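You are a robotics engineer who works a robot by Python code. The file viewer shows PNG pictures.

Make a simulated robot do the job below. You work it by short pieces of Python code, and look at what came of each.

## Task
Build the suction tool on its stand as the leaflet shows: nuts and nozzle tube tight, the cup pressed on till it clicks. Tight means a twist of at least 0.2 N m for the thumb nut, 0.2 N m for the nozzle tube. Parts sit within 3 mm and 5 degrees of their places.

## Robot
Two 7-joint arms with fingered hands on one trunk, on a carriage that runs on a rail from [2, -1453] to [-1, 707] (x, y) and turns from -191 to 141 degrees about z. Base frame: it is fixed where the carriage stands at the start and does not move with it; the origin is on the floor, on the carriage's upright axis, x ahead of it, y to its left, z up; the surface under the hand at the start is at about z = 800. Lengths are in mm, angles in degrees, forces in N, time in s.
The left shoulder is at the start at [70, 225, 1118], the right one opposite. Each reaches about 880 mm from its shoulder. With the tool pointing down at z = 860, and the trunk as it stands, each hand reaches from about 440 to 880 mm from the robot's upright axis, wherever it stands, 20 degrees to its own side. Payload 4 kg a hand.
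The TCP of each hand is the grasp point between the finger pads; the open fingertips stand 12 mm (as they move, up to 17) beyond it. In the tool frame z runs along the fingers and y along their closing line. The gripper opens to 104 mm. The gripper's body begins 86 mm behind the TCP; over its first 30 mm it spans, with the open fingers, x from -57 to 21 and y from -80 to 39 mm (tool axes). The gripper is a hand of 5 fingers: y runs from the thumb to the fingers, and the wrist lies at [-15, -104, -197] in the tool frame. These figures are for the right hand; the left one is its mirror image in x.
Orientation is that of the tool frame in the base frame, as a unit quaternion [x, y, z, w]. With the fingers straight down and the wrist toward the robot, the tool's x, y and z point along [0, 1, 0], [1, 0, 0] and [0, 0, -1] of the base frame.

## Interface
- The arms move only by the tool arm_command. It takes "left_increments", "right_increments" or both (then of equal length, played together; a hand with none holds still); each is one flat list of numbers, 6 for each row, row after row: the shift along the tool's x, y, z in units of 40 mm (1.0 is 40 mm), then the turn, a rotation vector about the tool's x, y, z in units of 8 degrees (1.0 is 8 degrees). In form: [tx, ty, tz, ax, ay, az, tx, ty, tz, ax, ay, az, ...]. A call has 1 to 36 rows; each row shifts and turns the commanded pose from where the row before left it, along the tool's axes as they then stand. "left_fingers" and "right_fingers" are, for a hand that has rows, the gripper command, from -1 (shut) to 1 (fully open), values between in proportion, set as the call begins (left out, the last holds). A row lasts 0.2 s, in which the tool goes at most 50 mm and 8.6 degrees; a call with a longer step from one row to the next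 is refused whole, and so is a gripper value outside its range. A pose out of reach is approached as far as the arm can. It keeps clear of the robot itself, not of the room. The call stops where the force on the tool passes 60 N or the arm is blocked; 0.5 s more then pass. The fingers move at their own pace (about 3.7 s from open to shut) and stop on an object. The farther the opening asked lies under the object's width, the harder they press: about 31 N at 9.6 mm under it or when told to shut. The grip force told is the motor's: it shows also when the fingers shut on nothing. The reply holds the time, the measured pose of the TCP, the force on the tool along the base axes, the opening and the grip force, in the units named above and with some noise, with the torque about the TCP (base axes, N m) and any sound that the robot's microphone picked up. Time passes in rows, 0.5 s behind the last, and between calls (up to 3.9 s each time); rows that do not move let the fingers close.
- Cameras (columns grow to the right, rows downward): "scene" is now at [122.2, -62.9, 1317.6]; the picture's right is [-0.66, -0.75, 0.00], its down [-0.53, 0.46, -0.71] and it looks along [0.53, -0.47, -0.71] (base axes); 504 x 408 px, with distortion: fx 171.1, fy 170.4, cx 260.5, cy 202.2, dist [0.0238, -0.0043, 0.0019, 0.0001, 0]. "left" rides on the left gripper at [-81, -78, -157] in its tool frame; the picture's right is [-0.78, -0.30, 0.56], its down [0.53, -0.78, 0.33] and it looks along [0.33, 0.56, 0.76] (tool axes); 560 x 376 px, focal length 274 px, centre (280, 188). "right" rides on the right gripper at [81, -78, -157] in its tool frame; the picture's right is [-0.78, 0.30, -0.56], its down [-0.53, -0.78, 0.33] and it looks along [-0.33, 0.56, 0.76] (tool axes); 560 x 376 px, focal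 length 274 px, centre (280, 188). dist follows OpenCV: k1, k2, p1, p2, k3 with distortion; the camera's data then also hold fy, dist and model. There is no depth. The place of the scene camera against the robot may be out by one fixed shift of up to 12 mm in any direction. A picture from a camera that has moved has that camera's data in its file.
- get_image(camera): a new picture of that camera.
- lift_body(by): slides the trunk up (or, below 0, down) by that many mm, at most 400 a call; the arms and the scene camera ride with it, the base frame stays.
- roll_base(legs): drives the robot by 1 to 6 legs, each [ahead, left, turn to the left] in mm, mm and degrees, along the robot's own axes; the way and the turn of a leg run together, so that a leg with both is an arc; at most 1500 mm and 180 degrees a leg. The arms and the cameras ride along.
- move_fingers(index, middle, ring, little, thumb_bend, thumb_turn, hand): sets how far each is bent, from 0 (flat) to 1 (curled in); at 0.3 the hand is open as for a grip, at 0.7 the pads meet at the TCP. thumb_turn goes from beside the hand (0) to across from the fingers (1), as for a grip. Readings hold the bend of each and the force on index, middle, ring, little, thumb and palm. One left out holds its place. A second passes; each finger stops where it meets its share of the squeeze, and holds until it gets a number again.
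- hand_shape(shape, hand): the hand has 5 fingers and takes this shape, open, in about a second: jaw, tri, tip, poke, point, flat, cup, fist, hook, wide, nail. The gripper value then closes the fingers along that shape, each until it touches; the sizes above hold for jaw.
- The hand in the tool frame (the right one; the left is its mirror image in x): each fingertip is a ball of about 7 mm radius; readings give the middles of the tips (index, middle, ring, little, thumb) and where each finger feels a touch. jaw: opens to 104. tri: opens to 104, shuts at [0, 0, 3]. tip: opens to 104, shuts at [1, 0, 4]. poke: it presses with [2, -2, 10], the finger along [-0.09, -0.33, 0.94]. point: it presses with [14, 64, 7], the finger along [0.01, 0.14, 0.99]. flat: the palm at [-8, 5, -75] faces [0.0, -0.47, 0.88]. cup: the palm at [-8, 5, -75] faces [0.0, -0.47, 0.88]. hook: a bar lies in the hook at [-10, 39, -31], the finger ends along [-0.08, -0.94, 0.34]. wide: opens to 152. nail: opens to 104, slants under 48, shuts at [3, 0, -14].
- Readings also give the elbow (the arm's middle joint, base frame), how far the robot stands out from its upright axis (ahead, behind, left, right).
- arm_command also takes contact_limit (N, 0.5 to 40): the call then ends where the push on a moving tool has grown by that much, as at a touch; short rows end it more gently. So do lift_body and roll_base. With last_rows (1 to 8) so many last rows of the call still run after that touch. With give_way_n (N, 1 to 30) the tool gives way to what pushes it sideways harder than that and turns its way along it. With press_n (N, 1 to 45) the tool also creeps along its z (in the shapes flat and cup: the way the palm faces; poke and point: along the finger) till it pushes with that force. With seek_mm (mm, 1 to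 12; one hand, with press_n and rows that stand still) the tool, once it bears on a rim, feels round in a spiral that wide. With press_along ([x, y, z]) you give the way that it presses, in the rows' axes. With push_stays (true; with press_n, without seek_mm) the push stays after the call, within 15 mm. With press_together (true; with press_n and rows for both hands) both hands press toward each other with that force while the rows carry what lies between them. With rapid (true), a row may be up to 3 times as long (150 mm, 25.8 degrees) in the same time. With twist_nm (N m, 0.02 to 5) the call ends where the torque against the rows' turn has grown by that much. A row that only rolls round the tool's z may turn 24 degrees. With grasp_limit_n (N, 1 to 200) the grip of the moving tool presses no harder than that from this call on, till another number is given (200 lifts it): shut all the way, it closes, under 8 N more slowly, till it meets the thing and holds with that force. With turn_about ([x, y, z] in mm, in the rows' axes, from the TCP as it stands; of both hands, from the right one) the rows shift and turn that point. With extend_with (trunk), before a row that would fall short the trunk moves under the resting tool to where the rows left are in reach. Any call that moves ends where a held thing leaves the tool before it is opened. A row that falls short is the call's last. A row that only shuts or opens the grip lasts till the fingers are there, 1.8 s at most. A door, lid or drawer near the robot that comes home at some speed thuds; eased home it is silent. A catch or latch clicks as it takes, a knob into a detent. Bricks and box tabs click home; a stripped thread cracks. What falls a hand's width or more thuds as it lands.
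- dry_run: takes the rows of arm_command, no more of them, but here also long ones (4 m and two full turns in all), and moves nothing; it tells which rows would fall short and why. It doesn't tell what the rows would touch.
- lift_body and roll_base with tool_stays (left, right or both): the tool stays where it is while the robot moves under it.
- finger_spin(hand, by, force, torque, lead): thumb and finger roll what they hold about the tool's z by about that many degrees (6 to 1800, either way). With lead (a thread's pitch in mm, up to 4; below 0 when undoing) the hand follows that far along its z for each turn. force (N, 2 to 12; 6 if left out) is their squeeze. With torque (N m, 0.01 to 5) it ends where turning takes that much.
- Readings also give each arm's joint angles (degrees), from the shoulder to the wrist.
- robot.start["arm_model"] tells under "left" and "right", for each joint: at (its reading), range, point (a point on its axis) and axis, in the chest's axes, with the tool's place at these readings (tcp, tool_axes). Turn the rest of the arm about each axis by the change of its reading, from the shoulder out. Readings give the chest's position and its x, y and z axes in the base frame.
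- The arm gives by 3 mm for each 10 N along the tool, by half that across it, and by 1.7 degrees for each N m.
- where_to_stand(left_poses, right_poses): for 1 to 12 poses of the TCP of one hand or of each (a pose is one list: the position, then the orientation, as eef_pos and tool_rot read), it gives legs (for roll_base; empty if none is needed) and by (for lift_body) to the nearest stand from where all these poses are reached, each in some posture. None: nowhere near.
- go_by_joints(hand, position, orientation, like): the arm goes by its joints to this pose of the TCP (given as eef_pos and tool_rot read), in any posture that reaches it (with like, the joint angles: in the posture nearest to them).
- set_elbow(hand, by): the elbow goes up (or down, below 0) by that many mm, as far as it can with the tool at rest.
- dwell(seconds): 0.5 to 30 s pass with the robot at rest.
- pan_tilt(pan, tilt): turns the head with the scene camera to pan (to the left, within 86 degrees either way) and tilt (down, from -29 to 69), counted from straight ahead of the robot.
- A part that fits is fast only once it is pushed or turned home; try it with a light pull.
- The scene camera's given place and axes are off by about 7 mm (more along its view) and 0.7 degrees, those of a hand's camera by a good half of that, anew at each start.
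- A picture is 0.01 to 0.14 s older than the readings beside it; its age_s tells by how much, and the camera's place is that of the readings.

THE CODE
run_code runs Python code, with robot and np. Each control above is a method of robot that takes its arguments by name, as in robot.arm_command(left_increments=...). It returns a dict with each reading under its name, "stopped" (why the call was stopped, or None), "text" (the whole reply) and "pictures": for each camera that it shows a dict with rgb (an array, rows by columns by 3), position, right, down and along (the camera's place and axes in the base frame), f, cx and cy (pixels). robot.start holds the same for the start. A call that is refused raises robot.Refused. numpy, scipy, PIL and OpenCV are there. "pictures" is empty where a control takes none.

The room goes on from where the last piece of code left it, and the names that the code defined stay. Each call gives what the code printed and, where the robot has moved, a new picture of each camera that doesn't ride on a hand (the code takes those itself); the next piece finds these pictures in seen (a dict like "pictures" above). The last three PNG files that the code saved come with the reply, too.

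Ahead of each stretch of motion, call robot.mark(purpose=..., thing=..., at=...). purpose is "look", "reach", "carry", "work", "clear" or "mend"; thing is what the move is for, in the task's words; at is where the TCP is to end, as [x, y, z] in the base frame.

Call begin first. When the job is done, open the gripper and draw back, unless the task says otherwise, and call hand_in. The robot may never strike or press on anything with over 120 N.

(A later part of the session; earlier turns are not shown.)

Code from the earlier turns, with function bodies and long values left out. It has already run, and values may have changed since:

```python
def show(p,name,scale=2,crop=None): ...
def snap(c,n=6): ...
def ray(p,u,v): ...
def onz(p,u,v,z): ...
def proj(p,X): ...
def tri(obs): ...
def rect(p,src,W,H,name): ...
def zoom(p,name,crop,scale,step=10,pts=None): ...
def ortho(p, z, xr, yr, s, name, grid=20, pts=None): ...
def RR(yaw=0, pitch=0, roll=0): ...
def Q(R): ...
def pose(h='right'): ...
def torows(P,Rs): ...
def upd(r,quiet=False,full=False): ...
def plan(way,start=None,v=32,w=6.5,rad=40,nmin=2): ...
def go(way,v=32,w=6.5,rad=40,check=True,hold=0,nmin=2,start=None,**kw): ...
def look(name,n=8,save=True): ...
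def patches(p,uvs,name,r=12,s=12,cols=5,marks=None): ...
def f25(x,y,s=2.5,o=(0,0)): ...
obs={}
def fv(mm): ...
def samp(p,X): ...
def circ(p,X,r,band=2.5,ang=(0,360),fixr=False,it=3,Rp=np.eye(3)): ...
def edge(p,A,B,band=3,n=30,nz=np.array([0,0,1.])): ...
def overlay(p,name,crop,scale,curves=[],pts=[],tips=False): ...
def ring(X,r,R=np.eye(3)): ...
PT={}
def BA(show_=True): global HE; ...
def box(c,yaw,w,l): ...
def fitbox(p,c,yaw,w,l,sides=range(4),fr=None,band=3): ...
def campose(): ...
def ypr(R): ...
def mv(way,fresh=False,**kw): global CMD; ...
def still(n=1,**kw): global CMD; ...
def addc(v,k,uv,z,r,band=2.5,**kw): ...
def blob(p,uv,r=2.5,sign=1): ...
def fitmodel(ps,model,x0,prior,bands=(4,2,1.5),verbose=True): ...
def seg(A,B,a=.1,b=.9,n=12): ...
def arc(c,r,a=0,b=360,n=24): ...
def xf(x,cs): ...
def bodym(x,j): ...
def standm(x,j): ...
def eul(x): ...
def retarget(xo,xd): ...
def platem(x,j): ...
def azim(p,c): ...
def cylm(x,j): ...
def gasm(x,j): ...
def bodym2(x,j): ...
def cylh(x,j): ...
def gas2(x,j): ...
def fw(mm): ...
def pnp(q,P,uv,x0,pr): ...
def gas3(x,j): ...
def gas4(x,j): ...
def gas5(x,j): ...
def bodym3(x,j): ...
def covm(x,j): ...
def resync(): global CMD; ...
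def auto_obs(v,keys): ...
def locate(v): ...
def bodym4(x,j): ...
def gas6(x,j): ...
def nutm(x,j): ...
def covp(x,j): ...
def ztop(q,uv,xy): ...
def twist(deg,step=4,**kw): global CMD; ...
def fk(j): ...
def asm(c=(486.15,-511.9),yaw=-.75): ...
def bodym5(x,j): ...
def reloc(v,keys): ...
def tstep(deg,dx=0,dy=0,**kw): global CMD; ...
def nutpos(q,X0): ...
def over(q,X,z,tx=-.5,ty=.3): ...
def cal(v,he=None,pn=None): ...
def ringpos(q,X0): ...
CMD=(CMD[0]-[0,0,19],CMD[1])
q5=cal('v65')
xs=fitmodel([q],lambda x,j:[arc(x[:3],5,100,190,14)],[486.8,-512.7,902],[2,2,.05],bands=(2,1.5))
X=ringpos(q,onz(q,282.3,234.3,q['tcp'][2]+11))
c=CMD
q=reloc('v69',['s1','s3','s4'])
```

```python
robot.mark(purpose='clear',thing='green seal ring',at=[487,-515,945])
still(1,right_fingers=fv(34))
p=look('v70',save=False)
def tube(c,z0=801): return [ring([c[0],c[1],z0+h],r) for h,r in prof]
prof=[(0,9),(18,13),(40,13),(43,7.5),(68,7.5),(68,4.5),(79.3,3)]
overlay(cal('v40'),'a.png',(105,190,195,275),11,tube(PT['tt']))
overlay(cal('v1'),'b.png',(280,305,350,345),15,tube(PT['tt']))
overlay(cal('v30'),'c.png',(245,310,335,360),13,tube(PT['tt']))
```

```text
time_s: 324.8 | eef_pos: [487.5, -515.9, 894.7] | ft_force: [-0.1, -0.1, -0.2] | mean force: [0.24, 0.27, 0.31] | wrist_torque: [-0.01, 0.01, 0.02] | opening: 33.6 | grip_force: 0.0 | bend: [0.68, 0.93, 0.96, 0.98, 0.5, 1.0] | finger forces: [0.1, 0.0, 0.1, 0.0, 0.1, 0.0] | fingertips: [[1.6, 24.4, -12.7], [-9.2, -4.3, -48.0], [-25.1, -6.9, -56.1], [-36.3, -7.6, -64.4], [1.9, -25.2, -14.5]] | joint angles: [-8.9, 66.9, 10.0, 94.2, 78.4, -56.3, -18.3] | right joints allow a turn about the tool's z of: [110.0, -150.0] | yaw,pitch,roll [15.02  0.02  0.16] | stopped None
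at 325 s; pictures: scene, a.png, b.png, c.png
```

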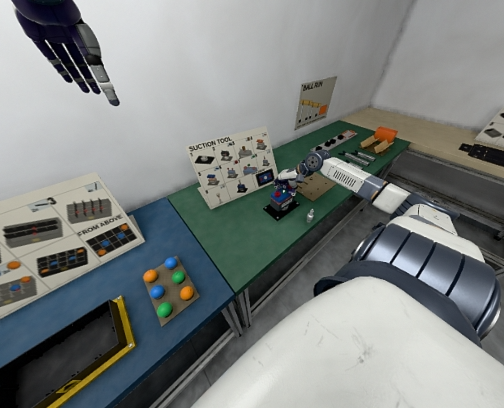

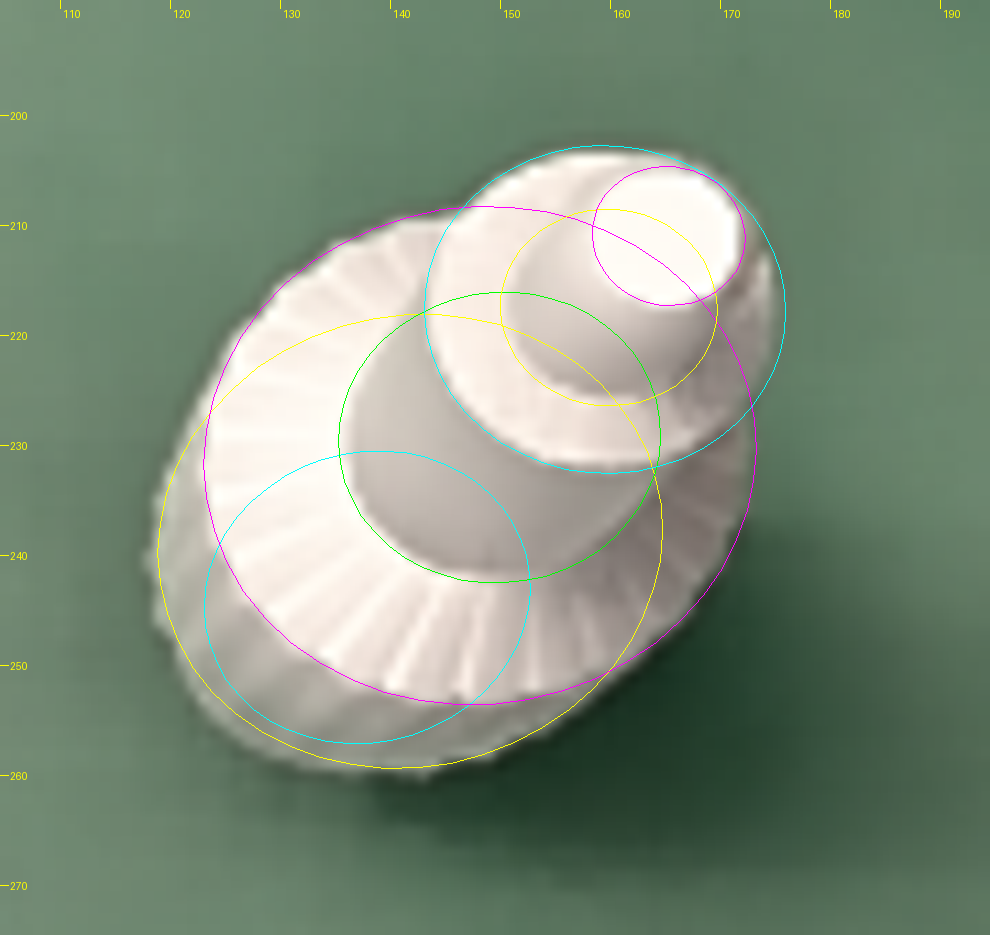

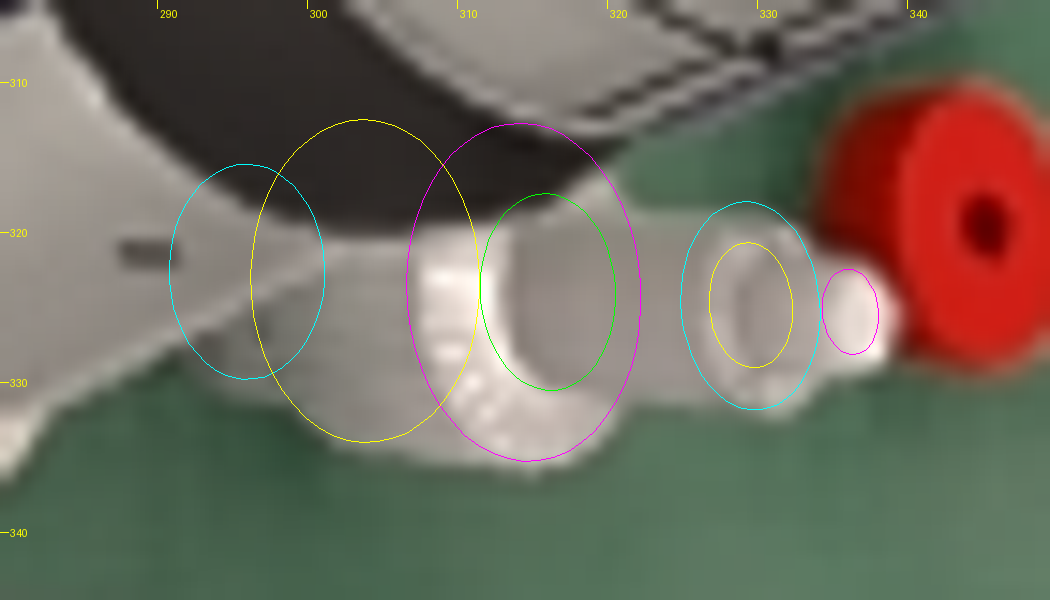

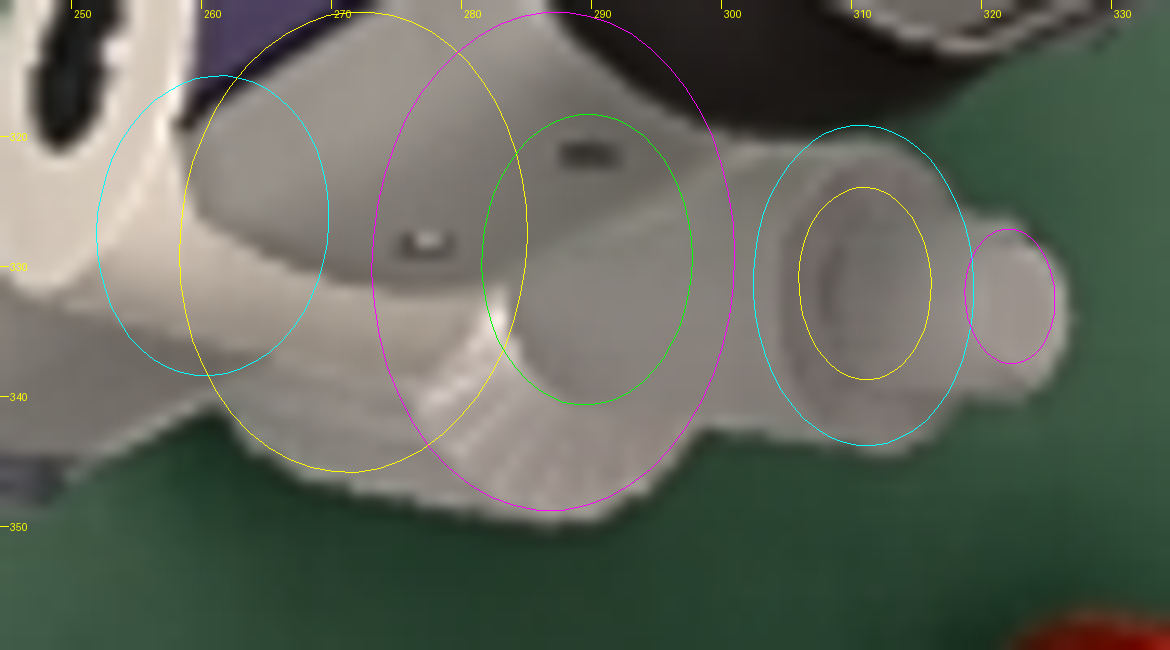

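```python
resync()
robot.mark(purpose='reach',thing='nozzle tube',at=[345,-544,862])
mv([([487,-516,945],RR(15)),([360,-541,945],RR(3)),([345.3,-543.8,903],RR(0))],v=28,rad=25)
upd(robot.hand_shape(shape='tip',hand='right'))
p=look('v71')
```

```text
time_s: 327.3 | eef_pos: [344.6, -543.4, 903.2] | ft_force: [-0.1, -0.3, -0.5] | wrist_torque: [0.01, -0.01, 0.01] | opening: 33.7 | grip_force: 0.0 | bend: [0.68, 0.93, 0.95, 0.97, 0.5, 1.0] | finger forces: [0.1, 0.0, 0.1, 0.0, 0.1, 0.1] | fingertips: [[1.6, 24.4, -12.7], [-9.2, -4.3, -48.0], [-25.1, -6.9, -56.1], [-35.7, -8.5, -62.0], [1.9, -25.2, -14.5]] | joint angles: [-37.3, 44.4, 49.4, 114.1, 66.1, -68.7, -12.7] | right joints allow a turn about the tool's z of: [90.0, -180.0] | yaw,pitch,roll [-0.16  0.24 -0.08] | stopped None
   rows 10 err [-0.7  0.4  0.2]
time_s: 328.2 | eef_pos: [345.3, -544.3, 903.6] | ft_force: [0.1, 0.0, -1.0] | wrist_torque: [0.0, 0.01, 0.02] | opening: 96.1 | grip_force: 0.1 | bend: [0.31, 0.93, 0.95, 0.97, 0.35, 0.98] | finger forces: [0.0, 0.0, 0.1, 0.0, 0.1, 0.0] | fingertips: [[-0.4, 57.3, 2.6], [-9.2, -4.3, -48.0], [-25.1, -6.9, -56.1], [-35.7, -8.5, -62.0], [0.6, -57.6, 2.0]] | joint angles: [-37.2, 44.6, 49.3, 114.0, 66.1, -68.7, -12.7] | yaw,pitch,roll [-0.16  0.24 -0.08] | stopped None
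at 328 s; pictures: scene, v.png
```

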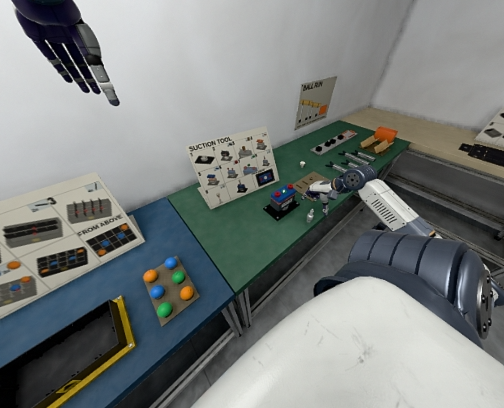

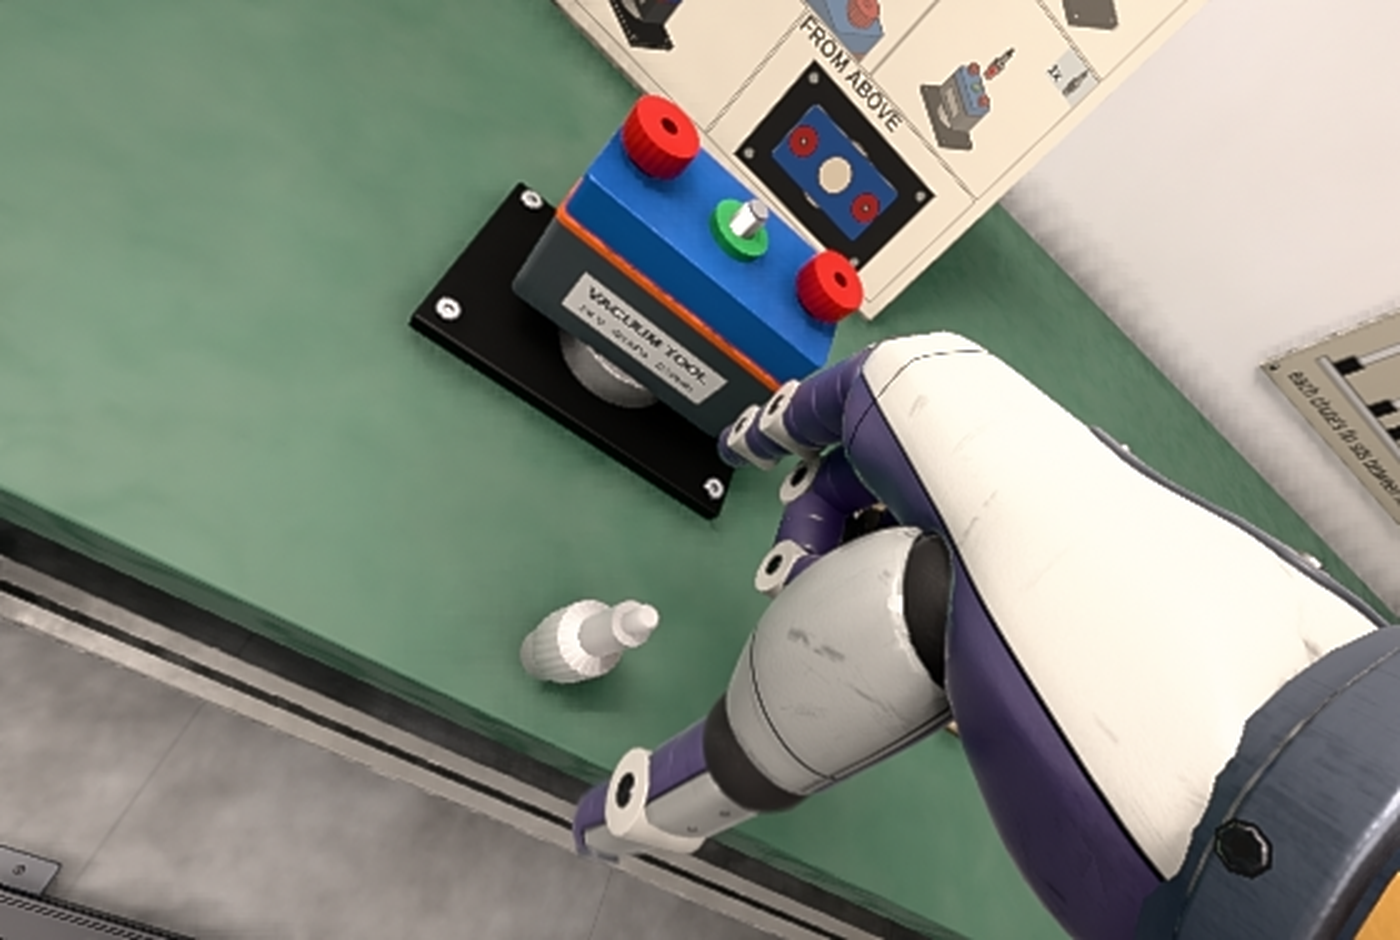

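```python
q=reloc('v71',['l1','l2','l3','l4','l6','s1','s3','s4']);print(q['tcp'],CMD[0],onz(q,*f25(648,616),880.3),onz(q,*f25(759,209),917.3))
mv([over(q,PT['tt'],863,0,0)],v=4,right_fingers=fv(26))
p=look('v72',save=False);q=reloc('v72',['s1','s3','s4']);print(q['tcp'],q['R'].T@(PT['tt']-q['tcp']))
prof=[(0,9),(18,13),(41,13),(44,7),(69,7),(69,4),(79.3,3)]
overlay(q,'a.png',(210,190,330,290),10,tube(PT['tt']),tips=True)
```

```text
locate [-0.11 -0.17 -0.45 -0.01  0.02  0.02] 1.08
locate [-0.11 -0.16 -0.46 -0.01  0.02  0.02] 1.11
[ 346.21732594 -543.92398852  904.4397808 ] [ 345.3 -543.8  903. ] [ 345.77265835 -543.17650438  880.3       ] [ 485.93579776 -512.19738779  917.3       ]
time_s: 332.9 | eef_pos: [343.7, -543.5, 861.5] | ft_force: [0.1, 0.5, -0.3] | wrist_torque: [-0.01, -0.01, 0.02] | opening: 25.7 | grip_force: 0.0 | bend: [0.6, 0.93, 0.95, 0.96, 0.6, 1.0] | finger forces: [0.0, 0.0, 0.0, 0.1, 0.0, 0.0] | fingertips: [[0.8, 20.2, 4.2], [-8.5, -4.1, -46.7], [-25.2, -7.5, -55.1], [-37.3, -7.9, -63.1], [0.4, -21.4, 3.0]] | joint angles: [-36.6, 41.8, 44.5, 110.9, 63.8, -63.8, -15.9] | right joints allow a turn about the tool's z of: [270.0, -180.0] | yaw,pitch,roll [-0.16  0.24 -0.08] | stopped None
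   rows 13 err [-0.7  0.2 -0.1]
locate [-1.51 -0.4   0.02 -0.03  0.07 -0.01] 2.37
locate [-1.65 -0.46  0.03 -0.03  0.07 -0.01] 2.34
[ 342.60158871 -544.95648022  862.76285056] [  1.11984115   2.73128836 -17.57266602]
at 333 s; pictures: scene, a.png
```

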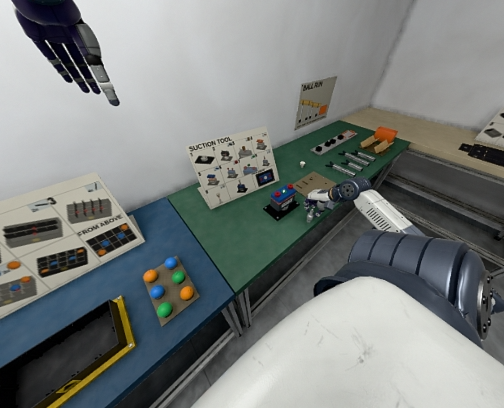

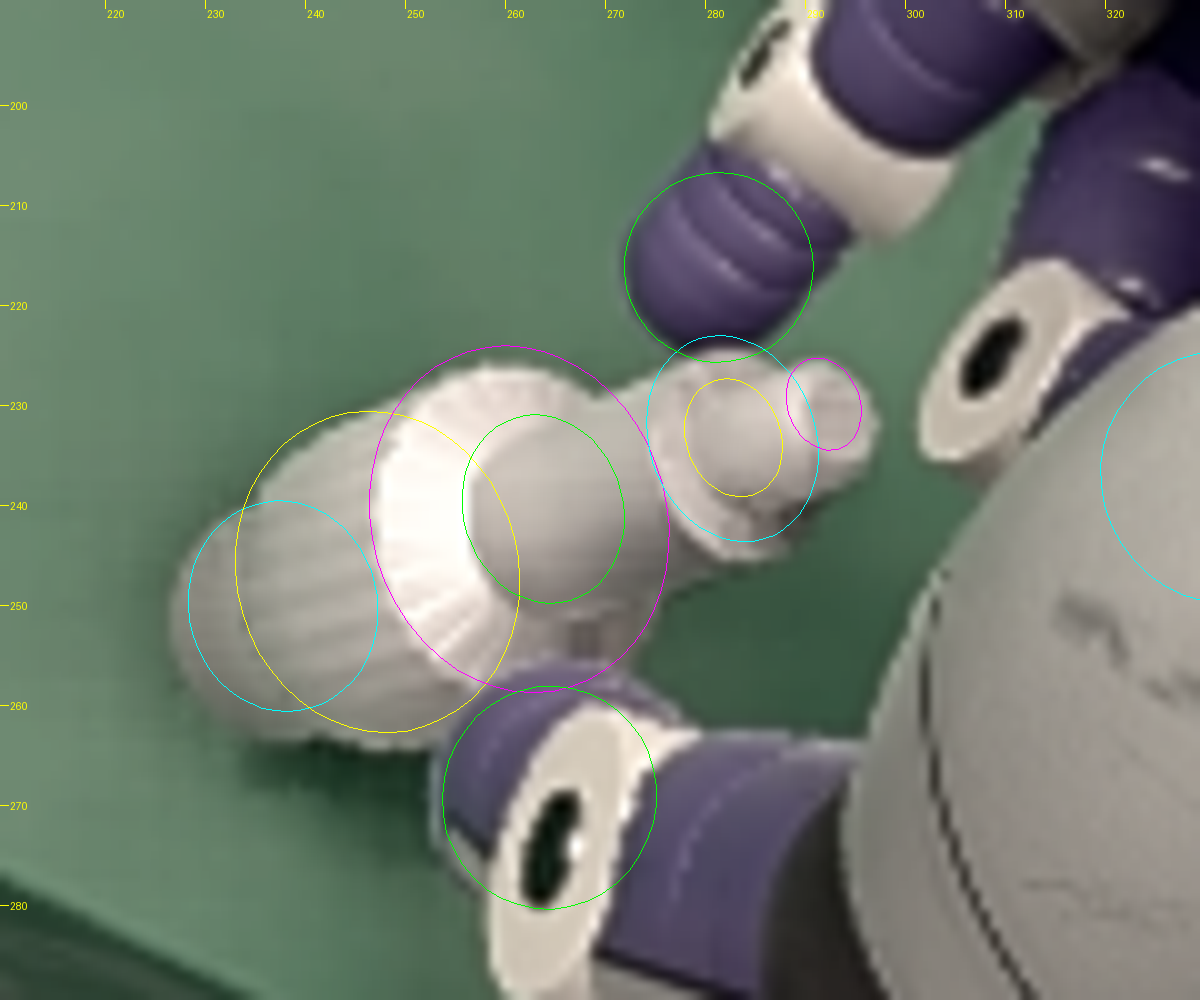

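```python
import inspect
robot.mark(purpose='reach',thing='nozzle tube',at=[344,-543.5,861.5])
r=still(1,right_fingers=fv(4),grasp_limit_n=8)
p=look('v73')
print(prof)
```

```text
time_s: 334.4 | eef_pos: [343.7, -543.5, 861.4] | ft_force: [-0.5, -0.6, -0.7] | mean force: [0.04, -0.19, 0.24] | wrist_torque: [-0.02, -0.02, 0.0] | opening: 9.2 | grip_force: 8.0 | bend: [0.68, 0.96, 0.98, 0.99, 0.64, 1.0] | finger forces: [7.7, 0.0, 0.0, 0.1, 7.7, 0.0] | fingertips: [[1.1, 9.2, 3.9], [-8.8, -3.9, -51.7], [-24.6, -7.8, -60.0], [-36.1, -7.4, -66.4], [0.2, -14.6, 1.8]] | touch: [[0.9, 3.6, 4.0], -, -, -, [-0.1, -9.5, 1.4]] | joint angles: [-36.6, 41.8, 44.5, 110.9, 63.8, -63.8, -15.9] | right joints allow a turn about the tool's z of: [270.0, -180.0] | yaw,pitch,roll [-0.16  0.24 -0.08] | stopped None
[(0, 9), (18, 13), (41, 13), (44, 7), (69, 7), (69, 4), (79.3, 3)]
at 334 s; pictures: scene, v.png
```

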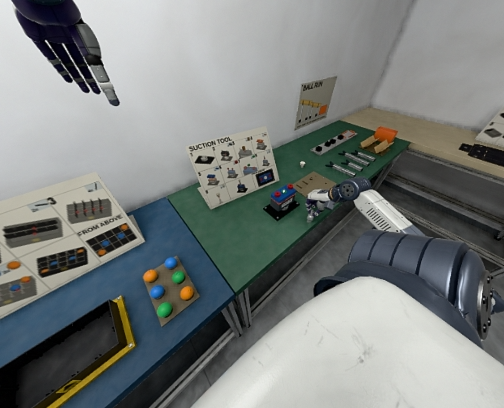

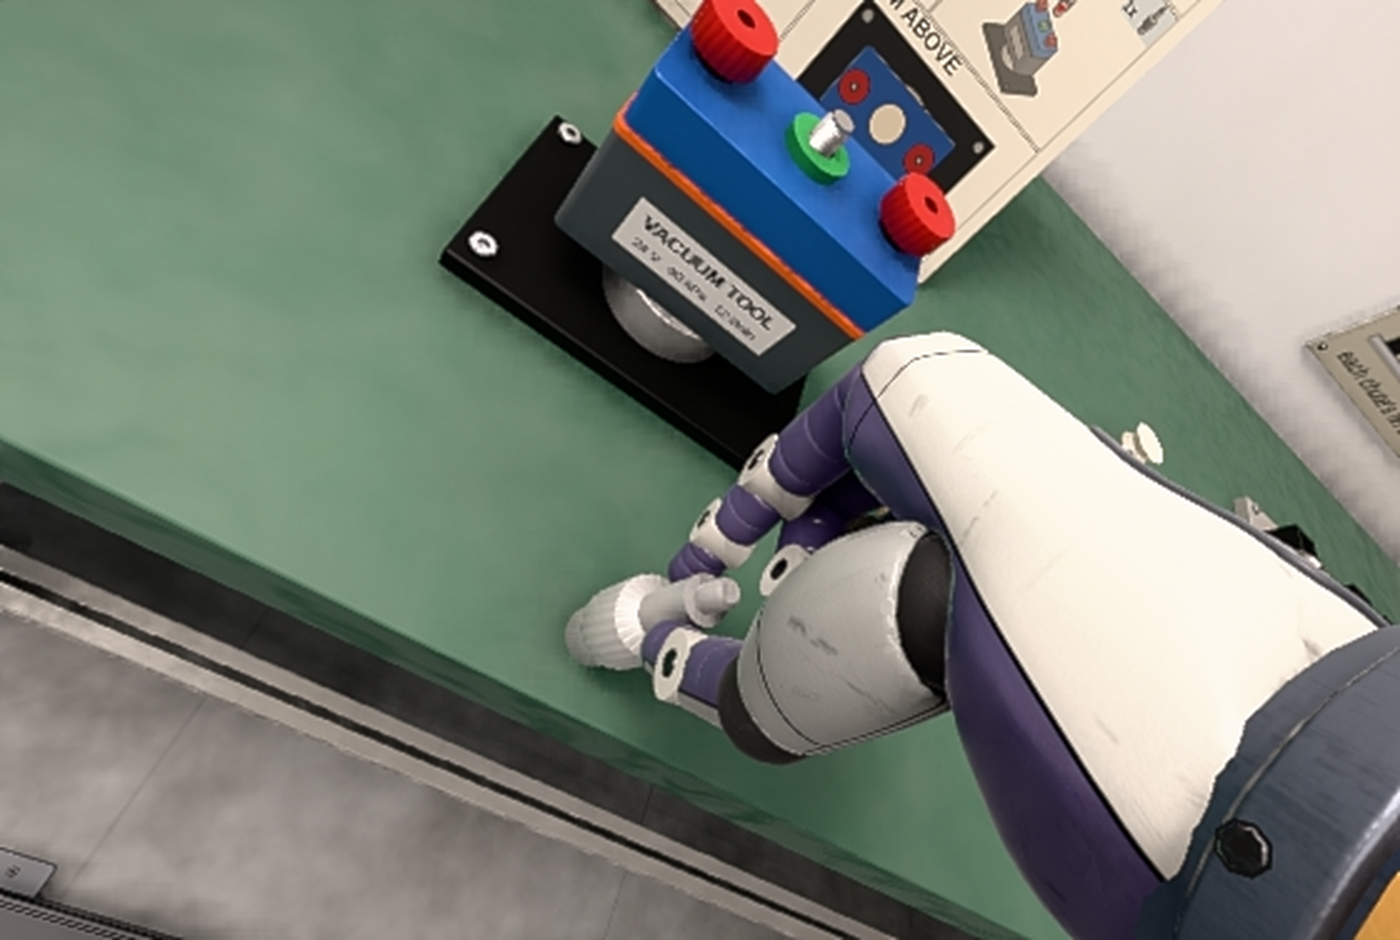

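```python
q=reloc('v73',['s1','s2','s3','s4'][:0]+[k for k in obs['v72'].keys()]) if 'v72' in obs else cal('v73')
print(q['tcp'],ypr(q['R']))
overlay(q,'a.png',(210,200,330,290),10,tube((345.3,-543.8)),tips=True)
q2=cal('v72');print(q2['tcp'])
overlay(q2,'b.png',(210,200,330,290),10,tube((345.3,-543.8)),tips=True)
```

```text
locate [ 0.12  0.02 -0.06 -0.11  0.05  0.09] 1.89
locate [ 0.13  0.02 -0.06 -0.11  0.05  0.09] 1.92
[ 344.38060886 -544.48901941  862.57750322] [-0.11  0.05 -0.25]
[ 342.60158871 -544.95648022  862.76285056]
at 334 s; pictures: a.png, b.png
```

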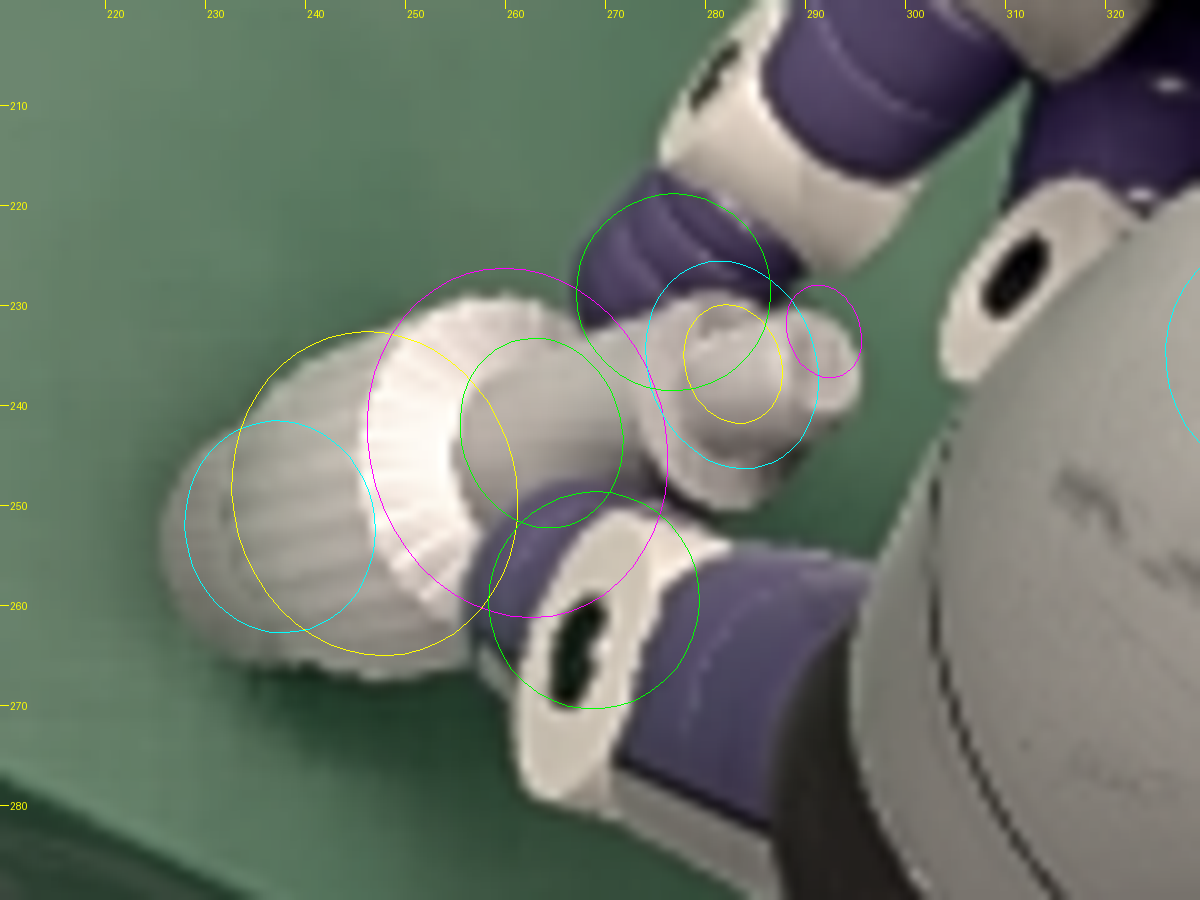

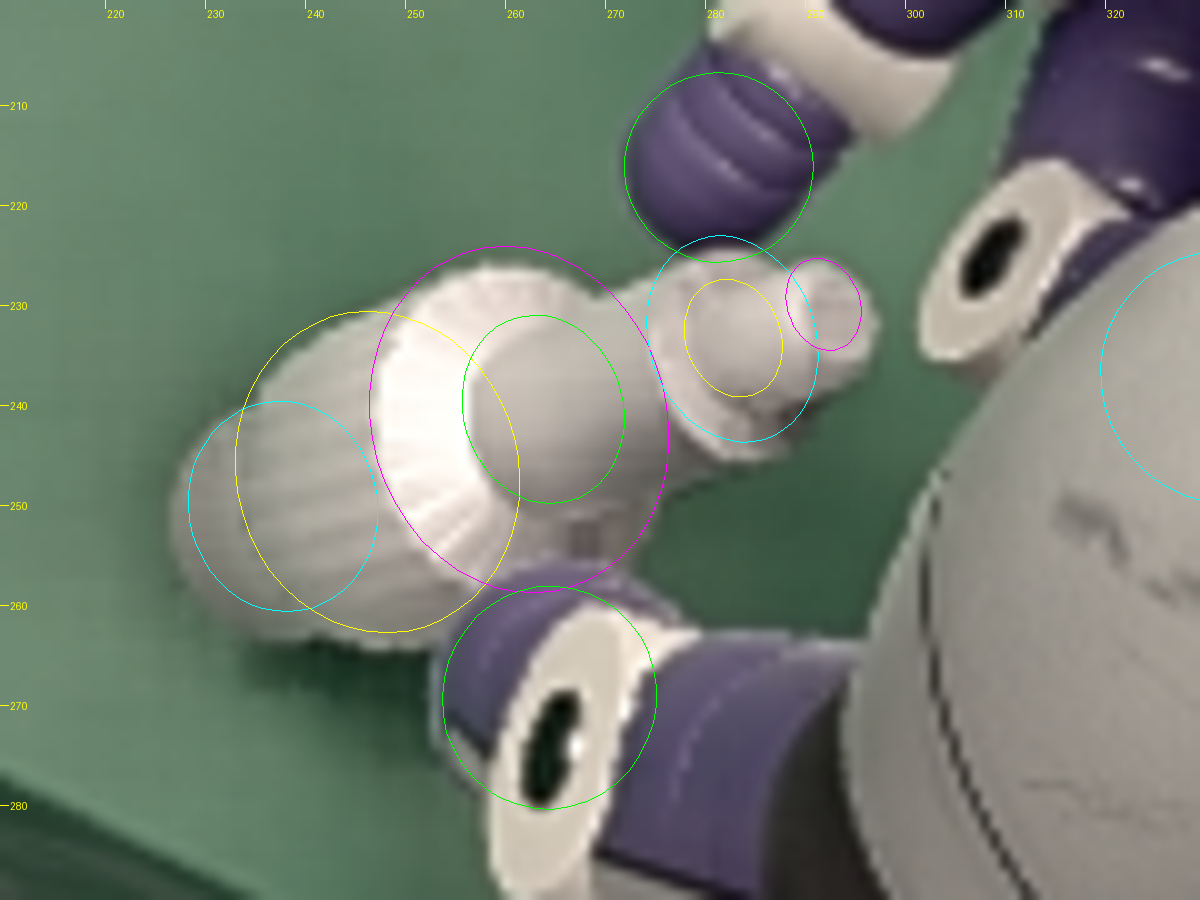

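```python
robot.mark(purpose='carry',thing='nozzle tube',at=[488.5,-512,987])
r=mv([([344.4,-543.6,1000],RR(0)),([470,-514,1000],RR(0)),([488.5,-512,987],RR(0))],v=24,rad=50)
p=look('v74')
```

```text
time_s: 337.7 | eef_pos: [488.0, -512.4, 988.9] | ft_force: [-0.6, -0.1, -0.3] | wrist_torque: [-0.02, 0.02, -0.01] | opening: 9.2 | grip_force: 7.9 | bend: [0.68, 1.0, 1.0, 1.0, 0.64, 1.0] | finger forces: [7.4, 0.1, 0.0, 0.0, 7.3, 0.0] | fingertips: [[1.1, 9.2, 3.9], [-7.6, -2.5, -59.0], [-25.3, -3.7, -66.2], [-37.4, -6.0, -70.8], [0.2, -14.6, 1.8]] | touch: [[1.2, 4.2, 3.6], -, -, -, [-0.1, -9.1, 2.1]] | joint angles: [-24.9, 80.0, 26.6, 104.3, 74.4, -57.0, 11.7] | right joints allow a turn about the tool's z of: [190.0, -160.0] | yaw,pitch,roll [-0.16  0.24 -0.08] | stopped None
   rows 14 err [-0.5 -0.4  1.9]
at 338 s; pictures: scene, v.png
```

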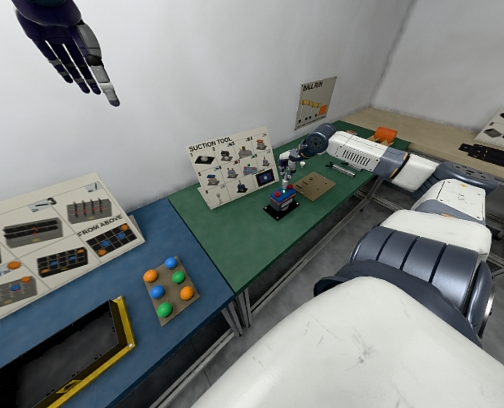

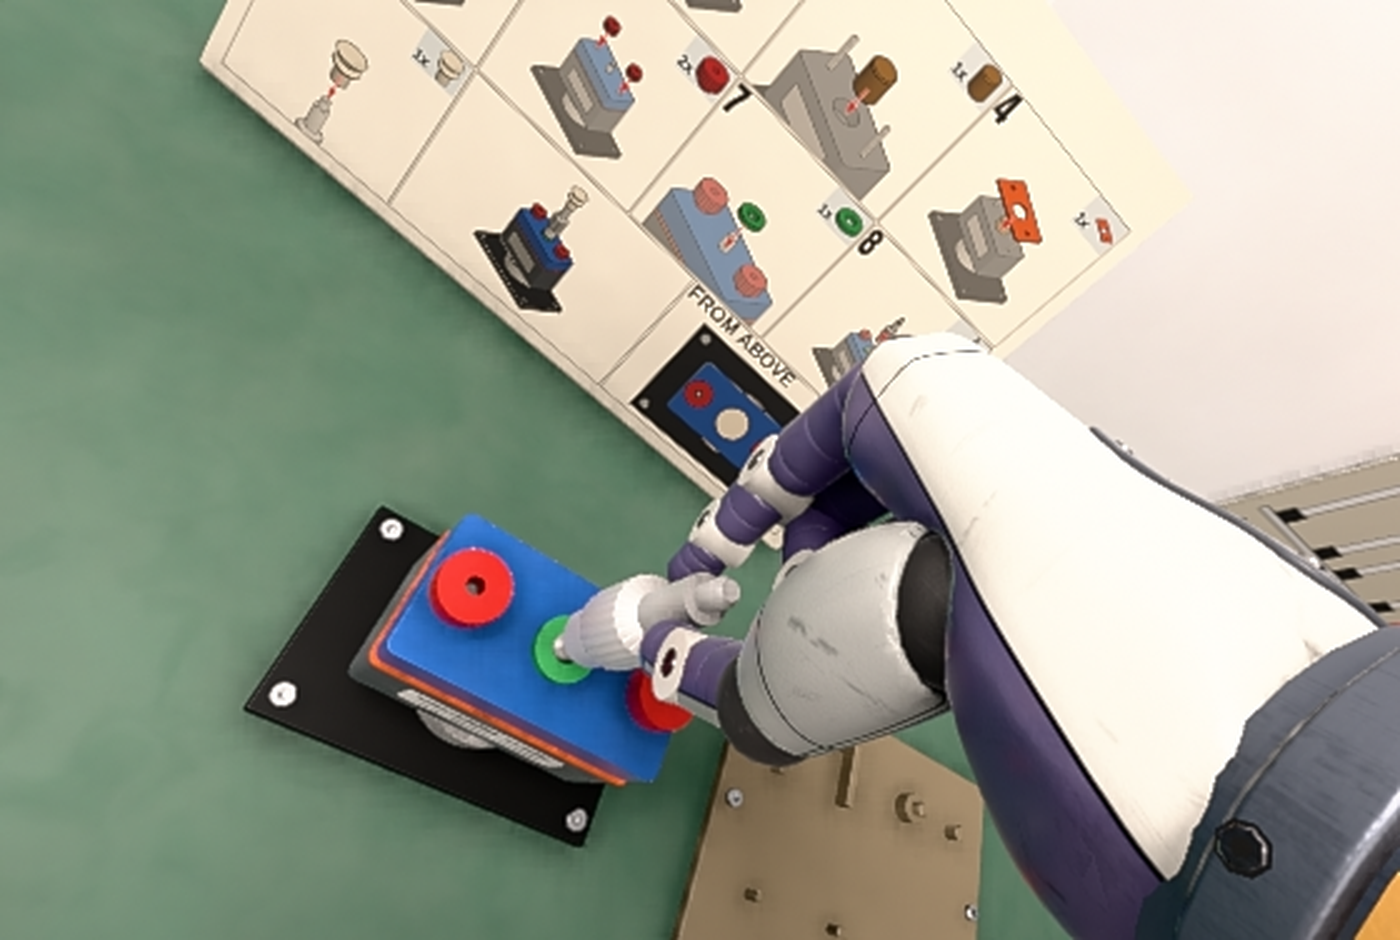

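```python
q=reloc('v74',['s1','s2','s3','l1','l2','l3','l4','l5','l6'])
print(obs['v74'], q['tcp'],ypr(q['R']))
for k,uv in obs['v74'].items(): print(k,np.round(proj(q,PT[k])[0]-uv,2))
for v in ['v72','v73']:
    qq=cal(v);print(v,{k:np.round(proj(qq,PT[k])[0]-uv,2) for k,uv in obs[v].items()})
overlay(q,'a.png',(200,210,310,290),12,[ring([486.4,-512.2,917.3],5),ring([486.4,-512.2,906.5],5),ring([486.4,-512.2,906.5],12),ring([486.4,-512.2,928.5],9.5)])
overlay(q,'b.png',(200,210,310,290),12,[])
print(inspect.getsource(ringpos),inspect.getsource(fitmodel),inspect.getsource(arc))
```

```text
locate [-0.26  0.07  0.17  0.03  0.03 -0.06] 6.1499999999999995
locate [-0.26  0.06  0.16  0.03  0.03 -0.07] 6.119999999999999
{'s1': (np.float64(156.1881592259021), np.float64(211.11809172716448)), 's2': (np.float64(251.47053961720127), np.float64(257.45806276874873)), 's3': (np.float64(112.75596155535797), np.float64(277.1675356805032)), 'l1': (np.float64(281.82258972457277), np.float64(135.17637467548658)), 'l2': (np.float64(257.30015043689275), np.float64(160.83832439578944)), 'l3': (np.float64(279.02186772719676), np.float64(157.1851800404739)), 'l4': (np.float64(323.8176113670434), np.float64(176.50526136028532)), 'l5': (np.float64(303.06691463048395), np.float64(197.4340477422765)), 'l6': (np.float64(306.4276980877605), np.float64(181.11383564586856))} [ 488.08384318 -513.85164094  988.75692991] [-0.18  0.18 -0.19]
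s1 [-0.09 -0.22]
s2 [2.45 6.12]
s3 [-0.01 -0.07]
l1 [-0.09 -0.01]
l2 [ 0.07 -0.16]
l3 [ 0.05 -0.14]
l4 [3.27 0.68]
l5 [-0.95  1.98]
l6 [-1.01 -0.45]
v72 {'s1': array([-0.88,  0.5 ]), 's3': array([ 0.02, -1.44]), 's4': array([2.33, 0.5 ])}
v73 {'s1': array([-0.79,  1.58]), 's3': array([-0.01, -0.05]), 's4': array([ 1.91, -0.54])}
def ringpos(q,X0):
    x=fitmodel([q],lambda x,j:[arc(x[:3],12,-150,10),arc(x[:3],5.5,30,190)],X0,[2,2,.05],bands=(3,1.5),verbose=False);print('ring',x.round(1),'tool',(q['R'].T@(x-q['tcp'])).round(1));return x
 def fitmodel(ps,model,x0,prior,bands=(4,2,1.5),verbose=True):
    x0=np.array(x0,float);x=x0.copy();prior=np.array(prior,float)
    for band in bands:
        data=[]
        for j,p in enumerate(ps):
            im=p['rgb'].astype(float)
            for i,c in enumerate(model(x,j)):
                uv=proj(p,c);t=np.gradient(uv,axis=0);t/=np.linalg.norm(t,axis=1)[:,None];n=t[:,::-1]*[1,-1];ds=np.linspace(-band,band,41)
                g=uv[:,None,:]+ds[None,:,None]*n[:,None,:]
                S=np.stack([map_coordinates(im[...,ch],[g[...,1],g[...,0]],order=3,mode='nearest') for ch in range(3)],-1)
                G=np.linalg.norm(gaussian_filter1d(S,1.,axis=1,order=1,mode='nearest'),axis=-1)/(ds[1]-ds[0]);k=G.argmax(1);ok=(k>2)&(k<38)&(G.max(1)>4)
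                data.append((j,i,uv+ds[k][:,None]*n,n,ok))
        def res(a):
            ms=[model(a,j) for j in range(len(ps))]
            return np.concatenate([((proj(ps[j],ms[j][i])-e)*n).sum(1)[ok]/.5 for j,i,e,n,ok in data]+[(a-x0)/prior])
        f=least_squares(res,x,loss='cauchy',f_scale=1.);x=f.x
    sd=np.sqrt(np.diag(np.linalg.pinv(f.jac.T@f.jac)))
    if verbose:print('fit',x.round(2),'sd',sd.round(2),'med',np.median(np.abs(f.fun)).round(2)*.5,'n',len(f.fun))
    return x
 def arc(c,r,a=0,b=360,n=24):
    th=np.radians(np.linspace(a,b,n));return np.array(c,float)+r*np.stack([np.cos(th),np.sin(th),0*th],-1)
at 338 s; pictures: a.png, b.png
```

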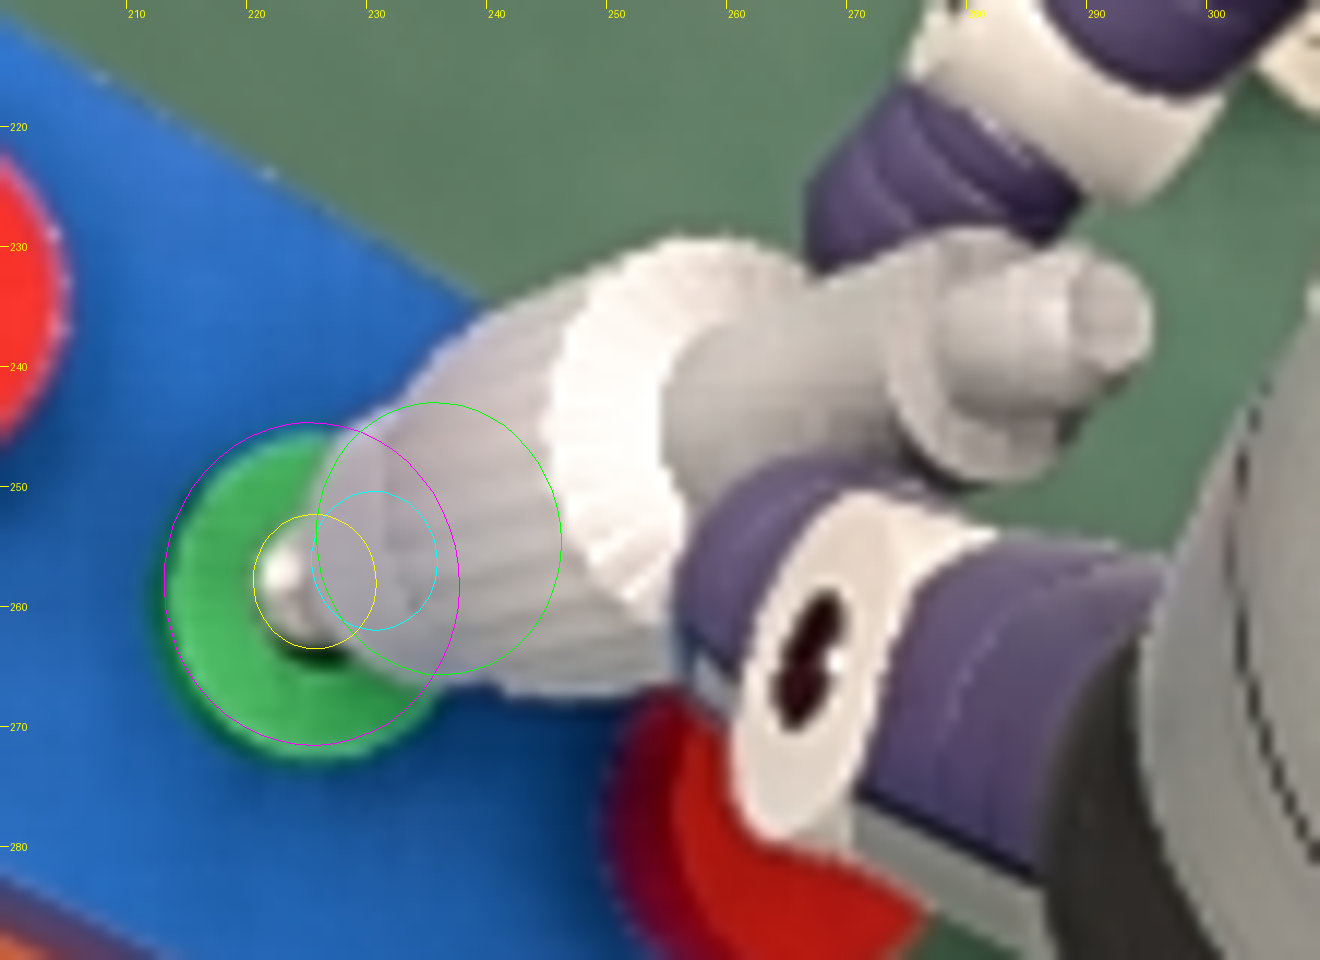

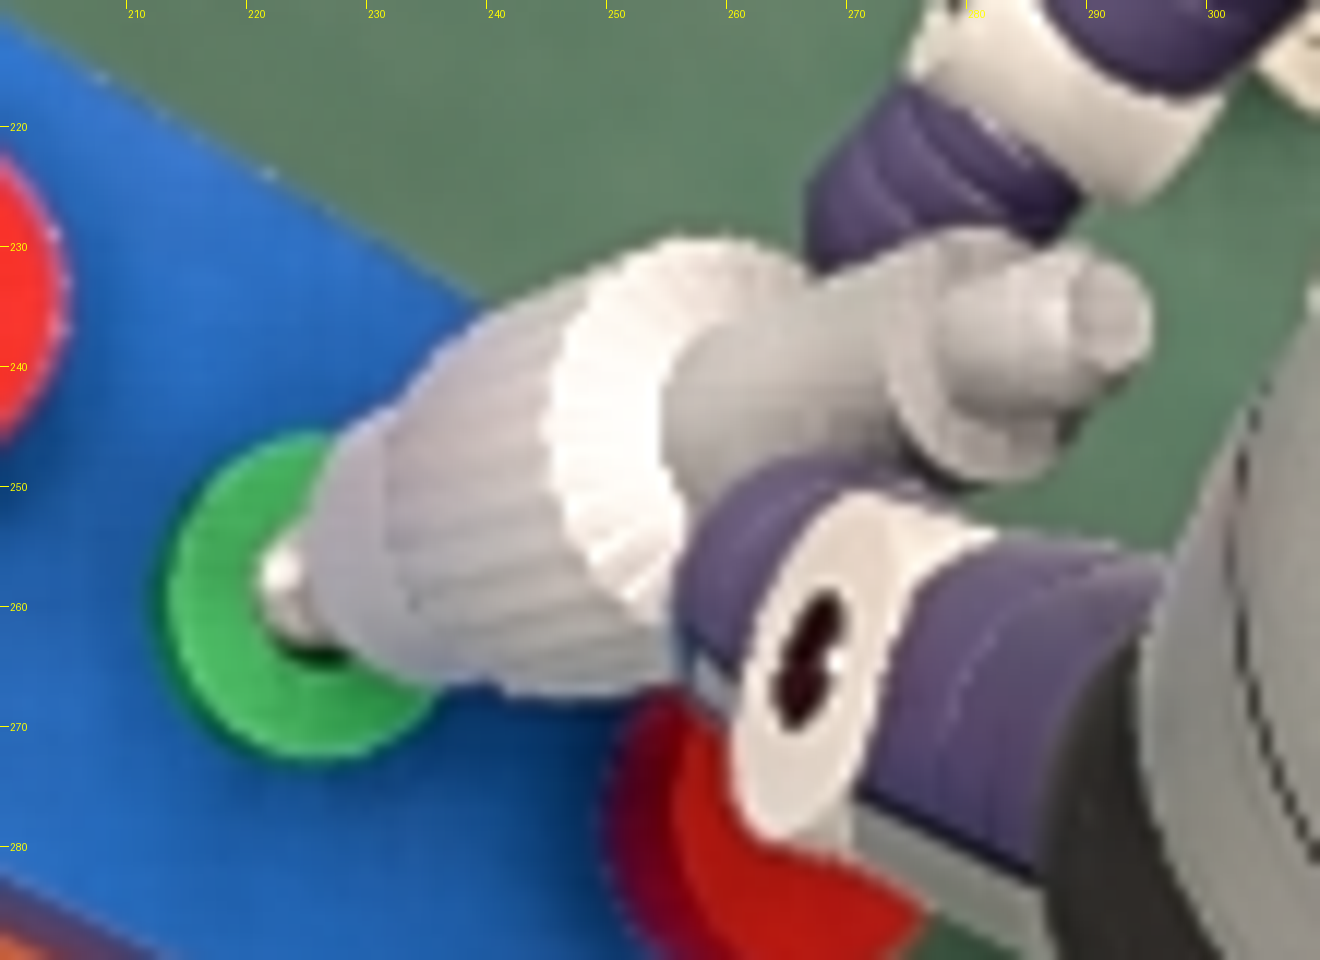

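```python
q=reloc('v74',['s1','s3','s4','l1','l2','l3'])
print(q['tcp'],ypr(q['R']))
zb=q['tcp'][2]-61.6
x=fitmodel([q],lambda x,j:[arc([x[0],x[1],zb],x[2],50,210)],[486.4,-512.2,10],[2,2,1],bands=(2,1.2))
print('foot',x,'tool',q['R'].T@(np.array([x[0],x[1],zb])-q['tcp']))
for h in (79.3,80,81):
    t=onz(q,291.7,235.4,zb+h);print('top',t,'tool',q['R'].T@(t-q['tcp']))
xs=fitmodel([q],lambda x,j:[arc([x[0],x[1],zb+69],x[2],20,260)],[485.5,-513.2,7],[2,2,.5],bands=(2,1.2))
xk=fitmodel([q],lambda x,j:[arc([x[0],x[1],zb+41],x[2],20,190)],[485.5,-513.2,13],[2,2,.5],bands=(2,1.2))
xr=fitmodel([q],lambda x,j:[arc([x[0],x[1],906.5],x[2],40,250)],[485.5,-513.2,12],[2,2,.5],bands=(2,1.2))
xn=fitmodel([q],lambda x,j:[arc([x[0],x[1],917.7],x[2],-130,50)],[486.5,-471.2,12.7],[2,2,.3],bands=(2,1.2))
overlay(q,'a.png',(160,200,310,300),9,[ring([x[0],x[1],zb],x[2]),ring([xs[0],xs[1],zb+69],xs[2]),ring([xk[0],xk[1],zb+41],xk[2]),ring([xr[0],xr[1],906.5],xr[2]),ring([486.4,-512.2,906.5],5),ring([xn[0],xn[1],917.7],xn[2])]+asm())
```

```text
locate [-0.11  0.11  0.13  0.01  0.01 -0.01] 0.18
locate [-0.11  0.11  0.13  0.01  0.01 -0.01] 0.18
[ 488.23675083 -513.80270562  988.718225  ] [-0.13  0.19 -0.21]
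fit [ 486.45 -512.19   10.01] sd [0.28 0.33 0.26] med 0.12 n 25
foot [ 486.45272768 -512.1884824    10.00954094] tool [ 1.83693329 -1.99729674 61.58721407]
top [ 487.30992789 -513.58523523 1006.418225  ] tool [  0.15009324  -0.8671193  -17.70372476]
top [ 486.9262128  -513.17895811 1007.118225  ] tool [  0.55288755  -1.24939844 -18.40651759]
top [ 486.37804839 -512.59856223 1008.118225  ] tool [  1.12830799  -1.7955115  -19.41050735]
fit [ 486.79 -513.04    7.16] sd [0.14 0.16 0.1 ] med 0.115 n 24
fit [ 486.81 -512.77   12.72] sd [0.15 0.32 0.23] med 0.165 n 26
fit [ 485.99 -513.15   12.12] sd [0.2  0.17 0.15] med 0.06 n 27
fit [ 487.18 -471.41   12.72] sd [0.23 0.22 0.18] med 0.125 n 27
at 338 s; pictures: a.png
```

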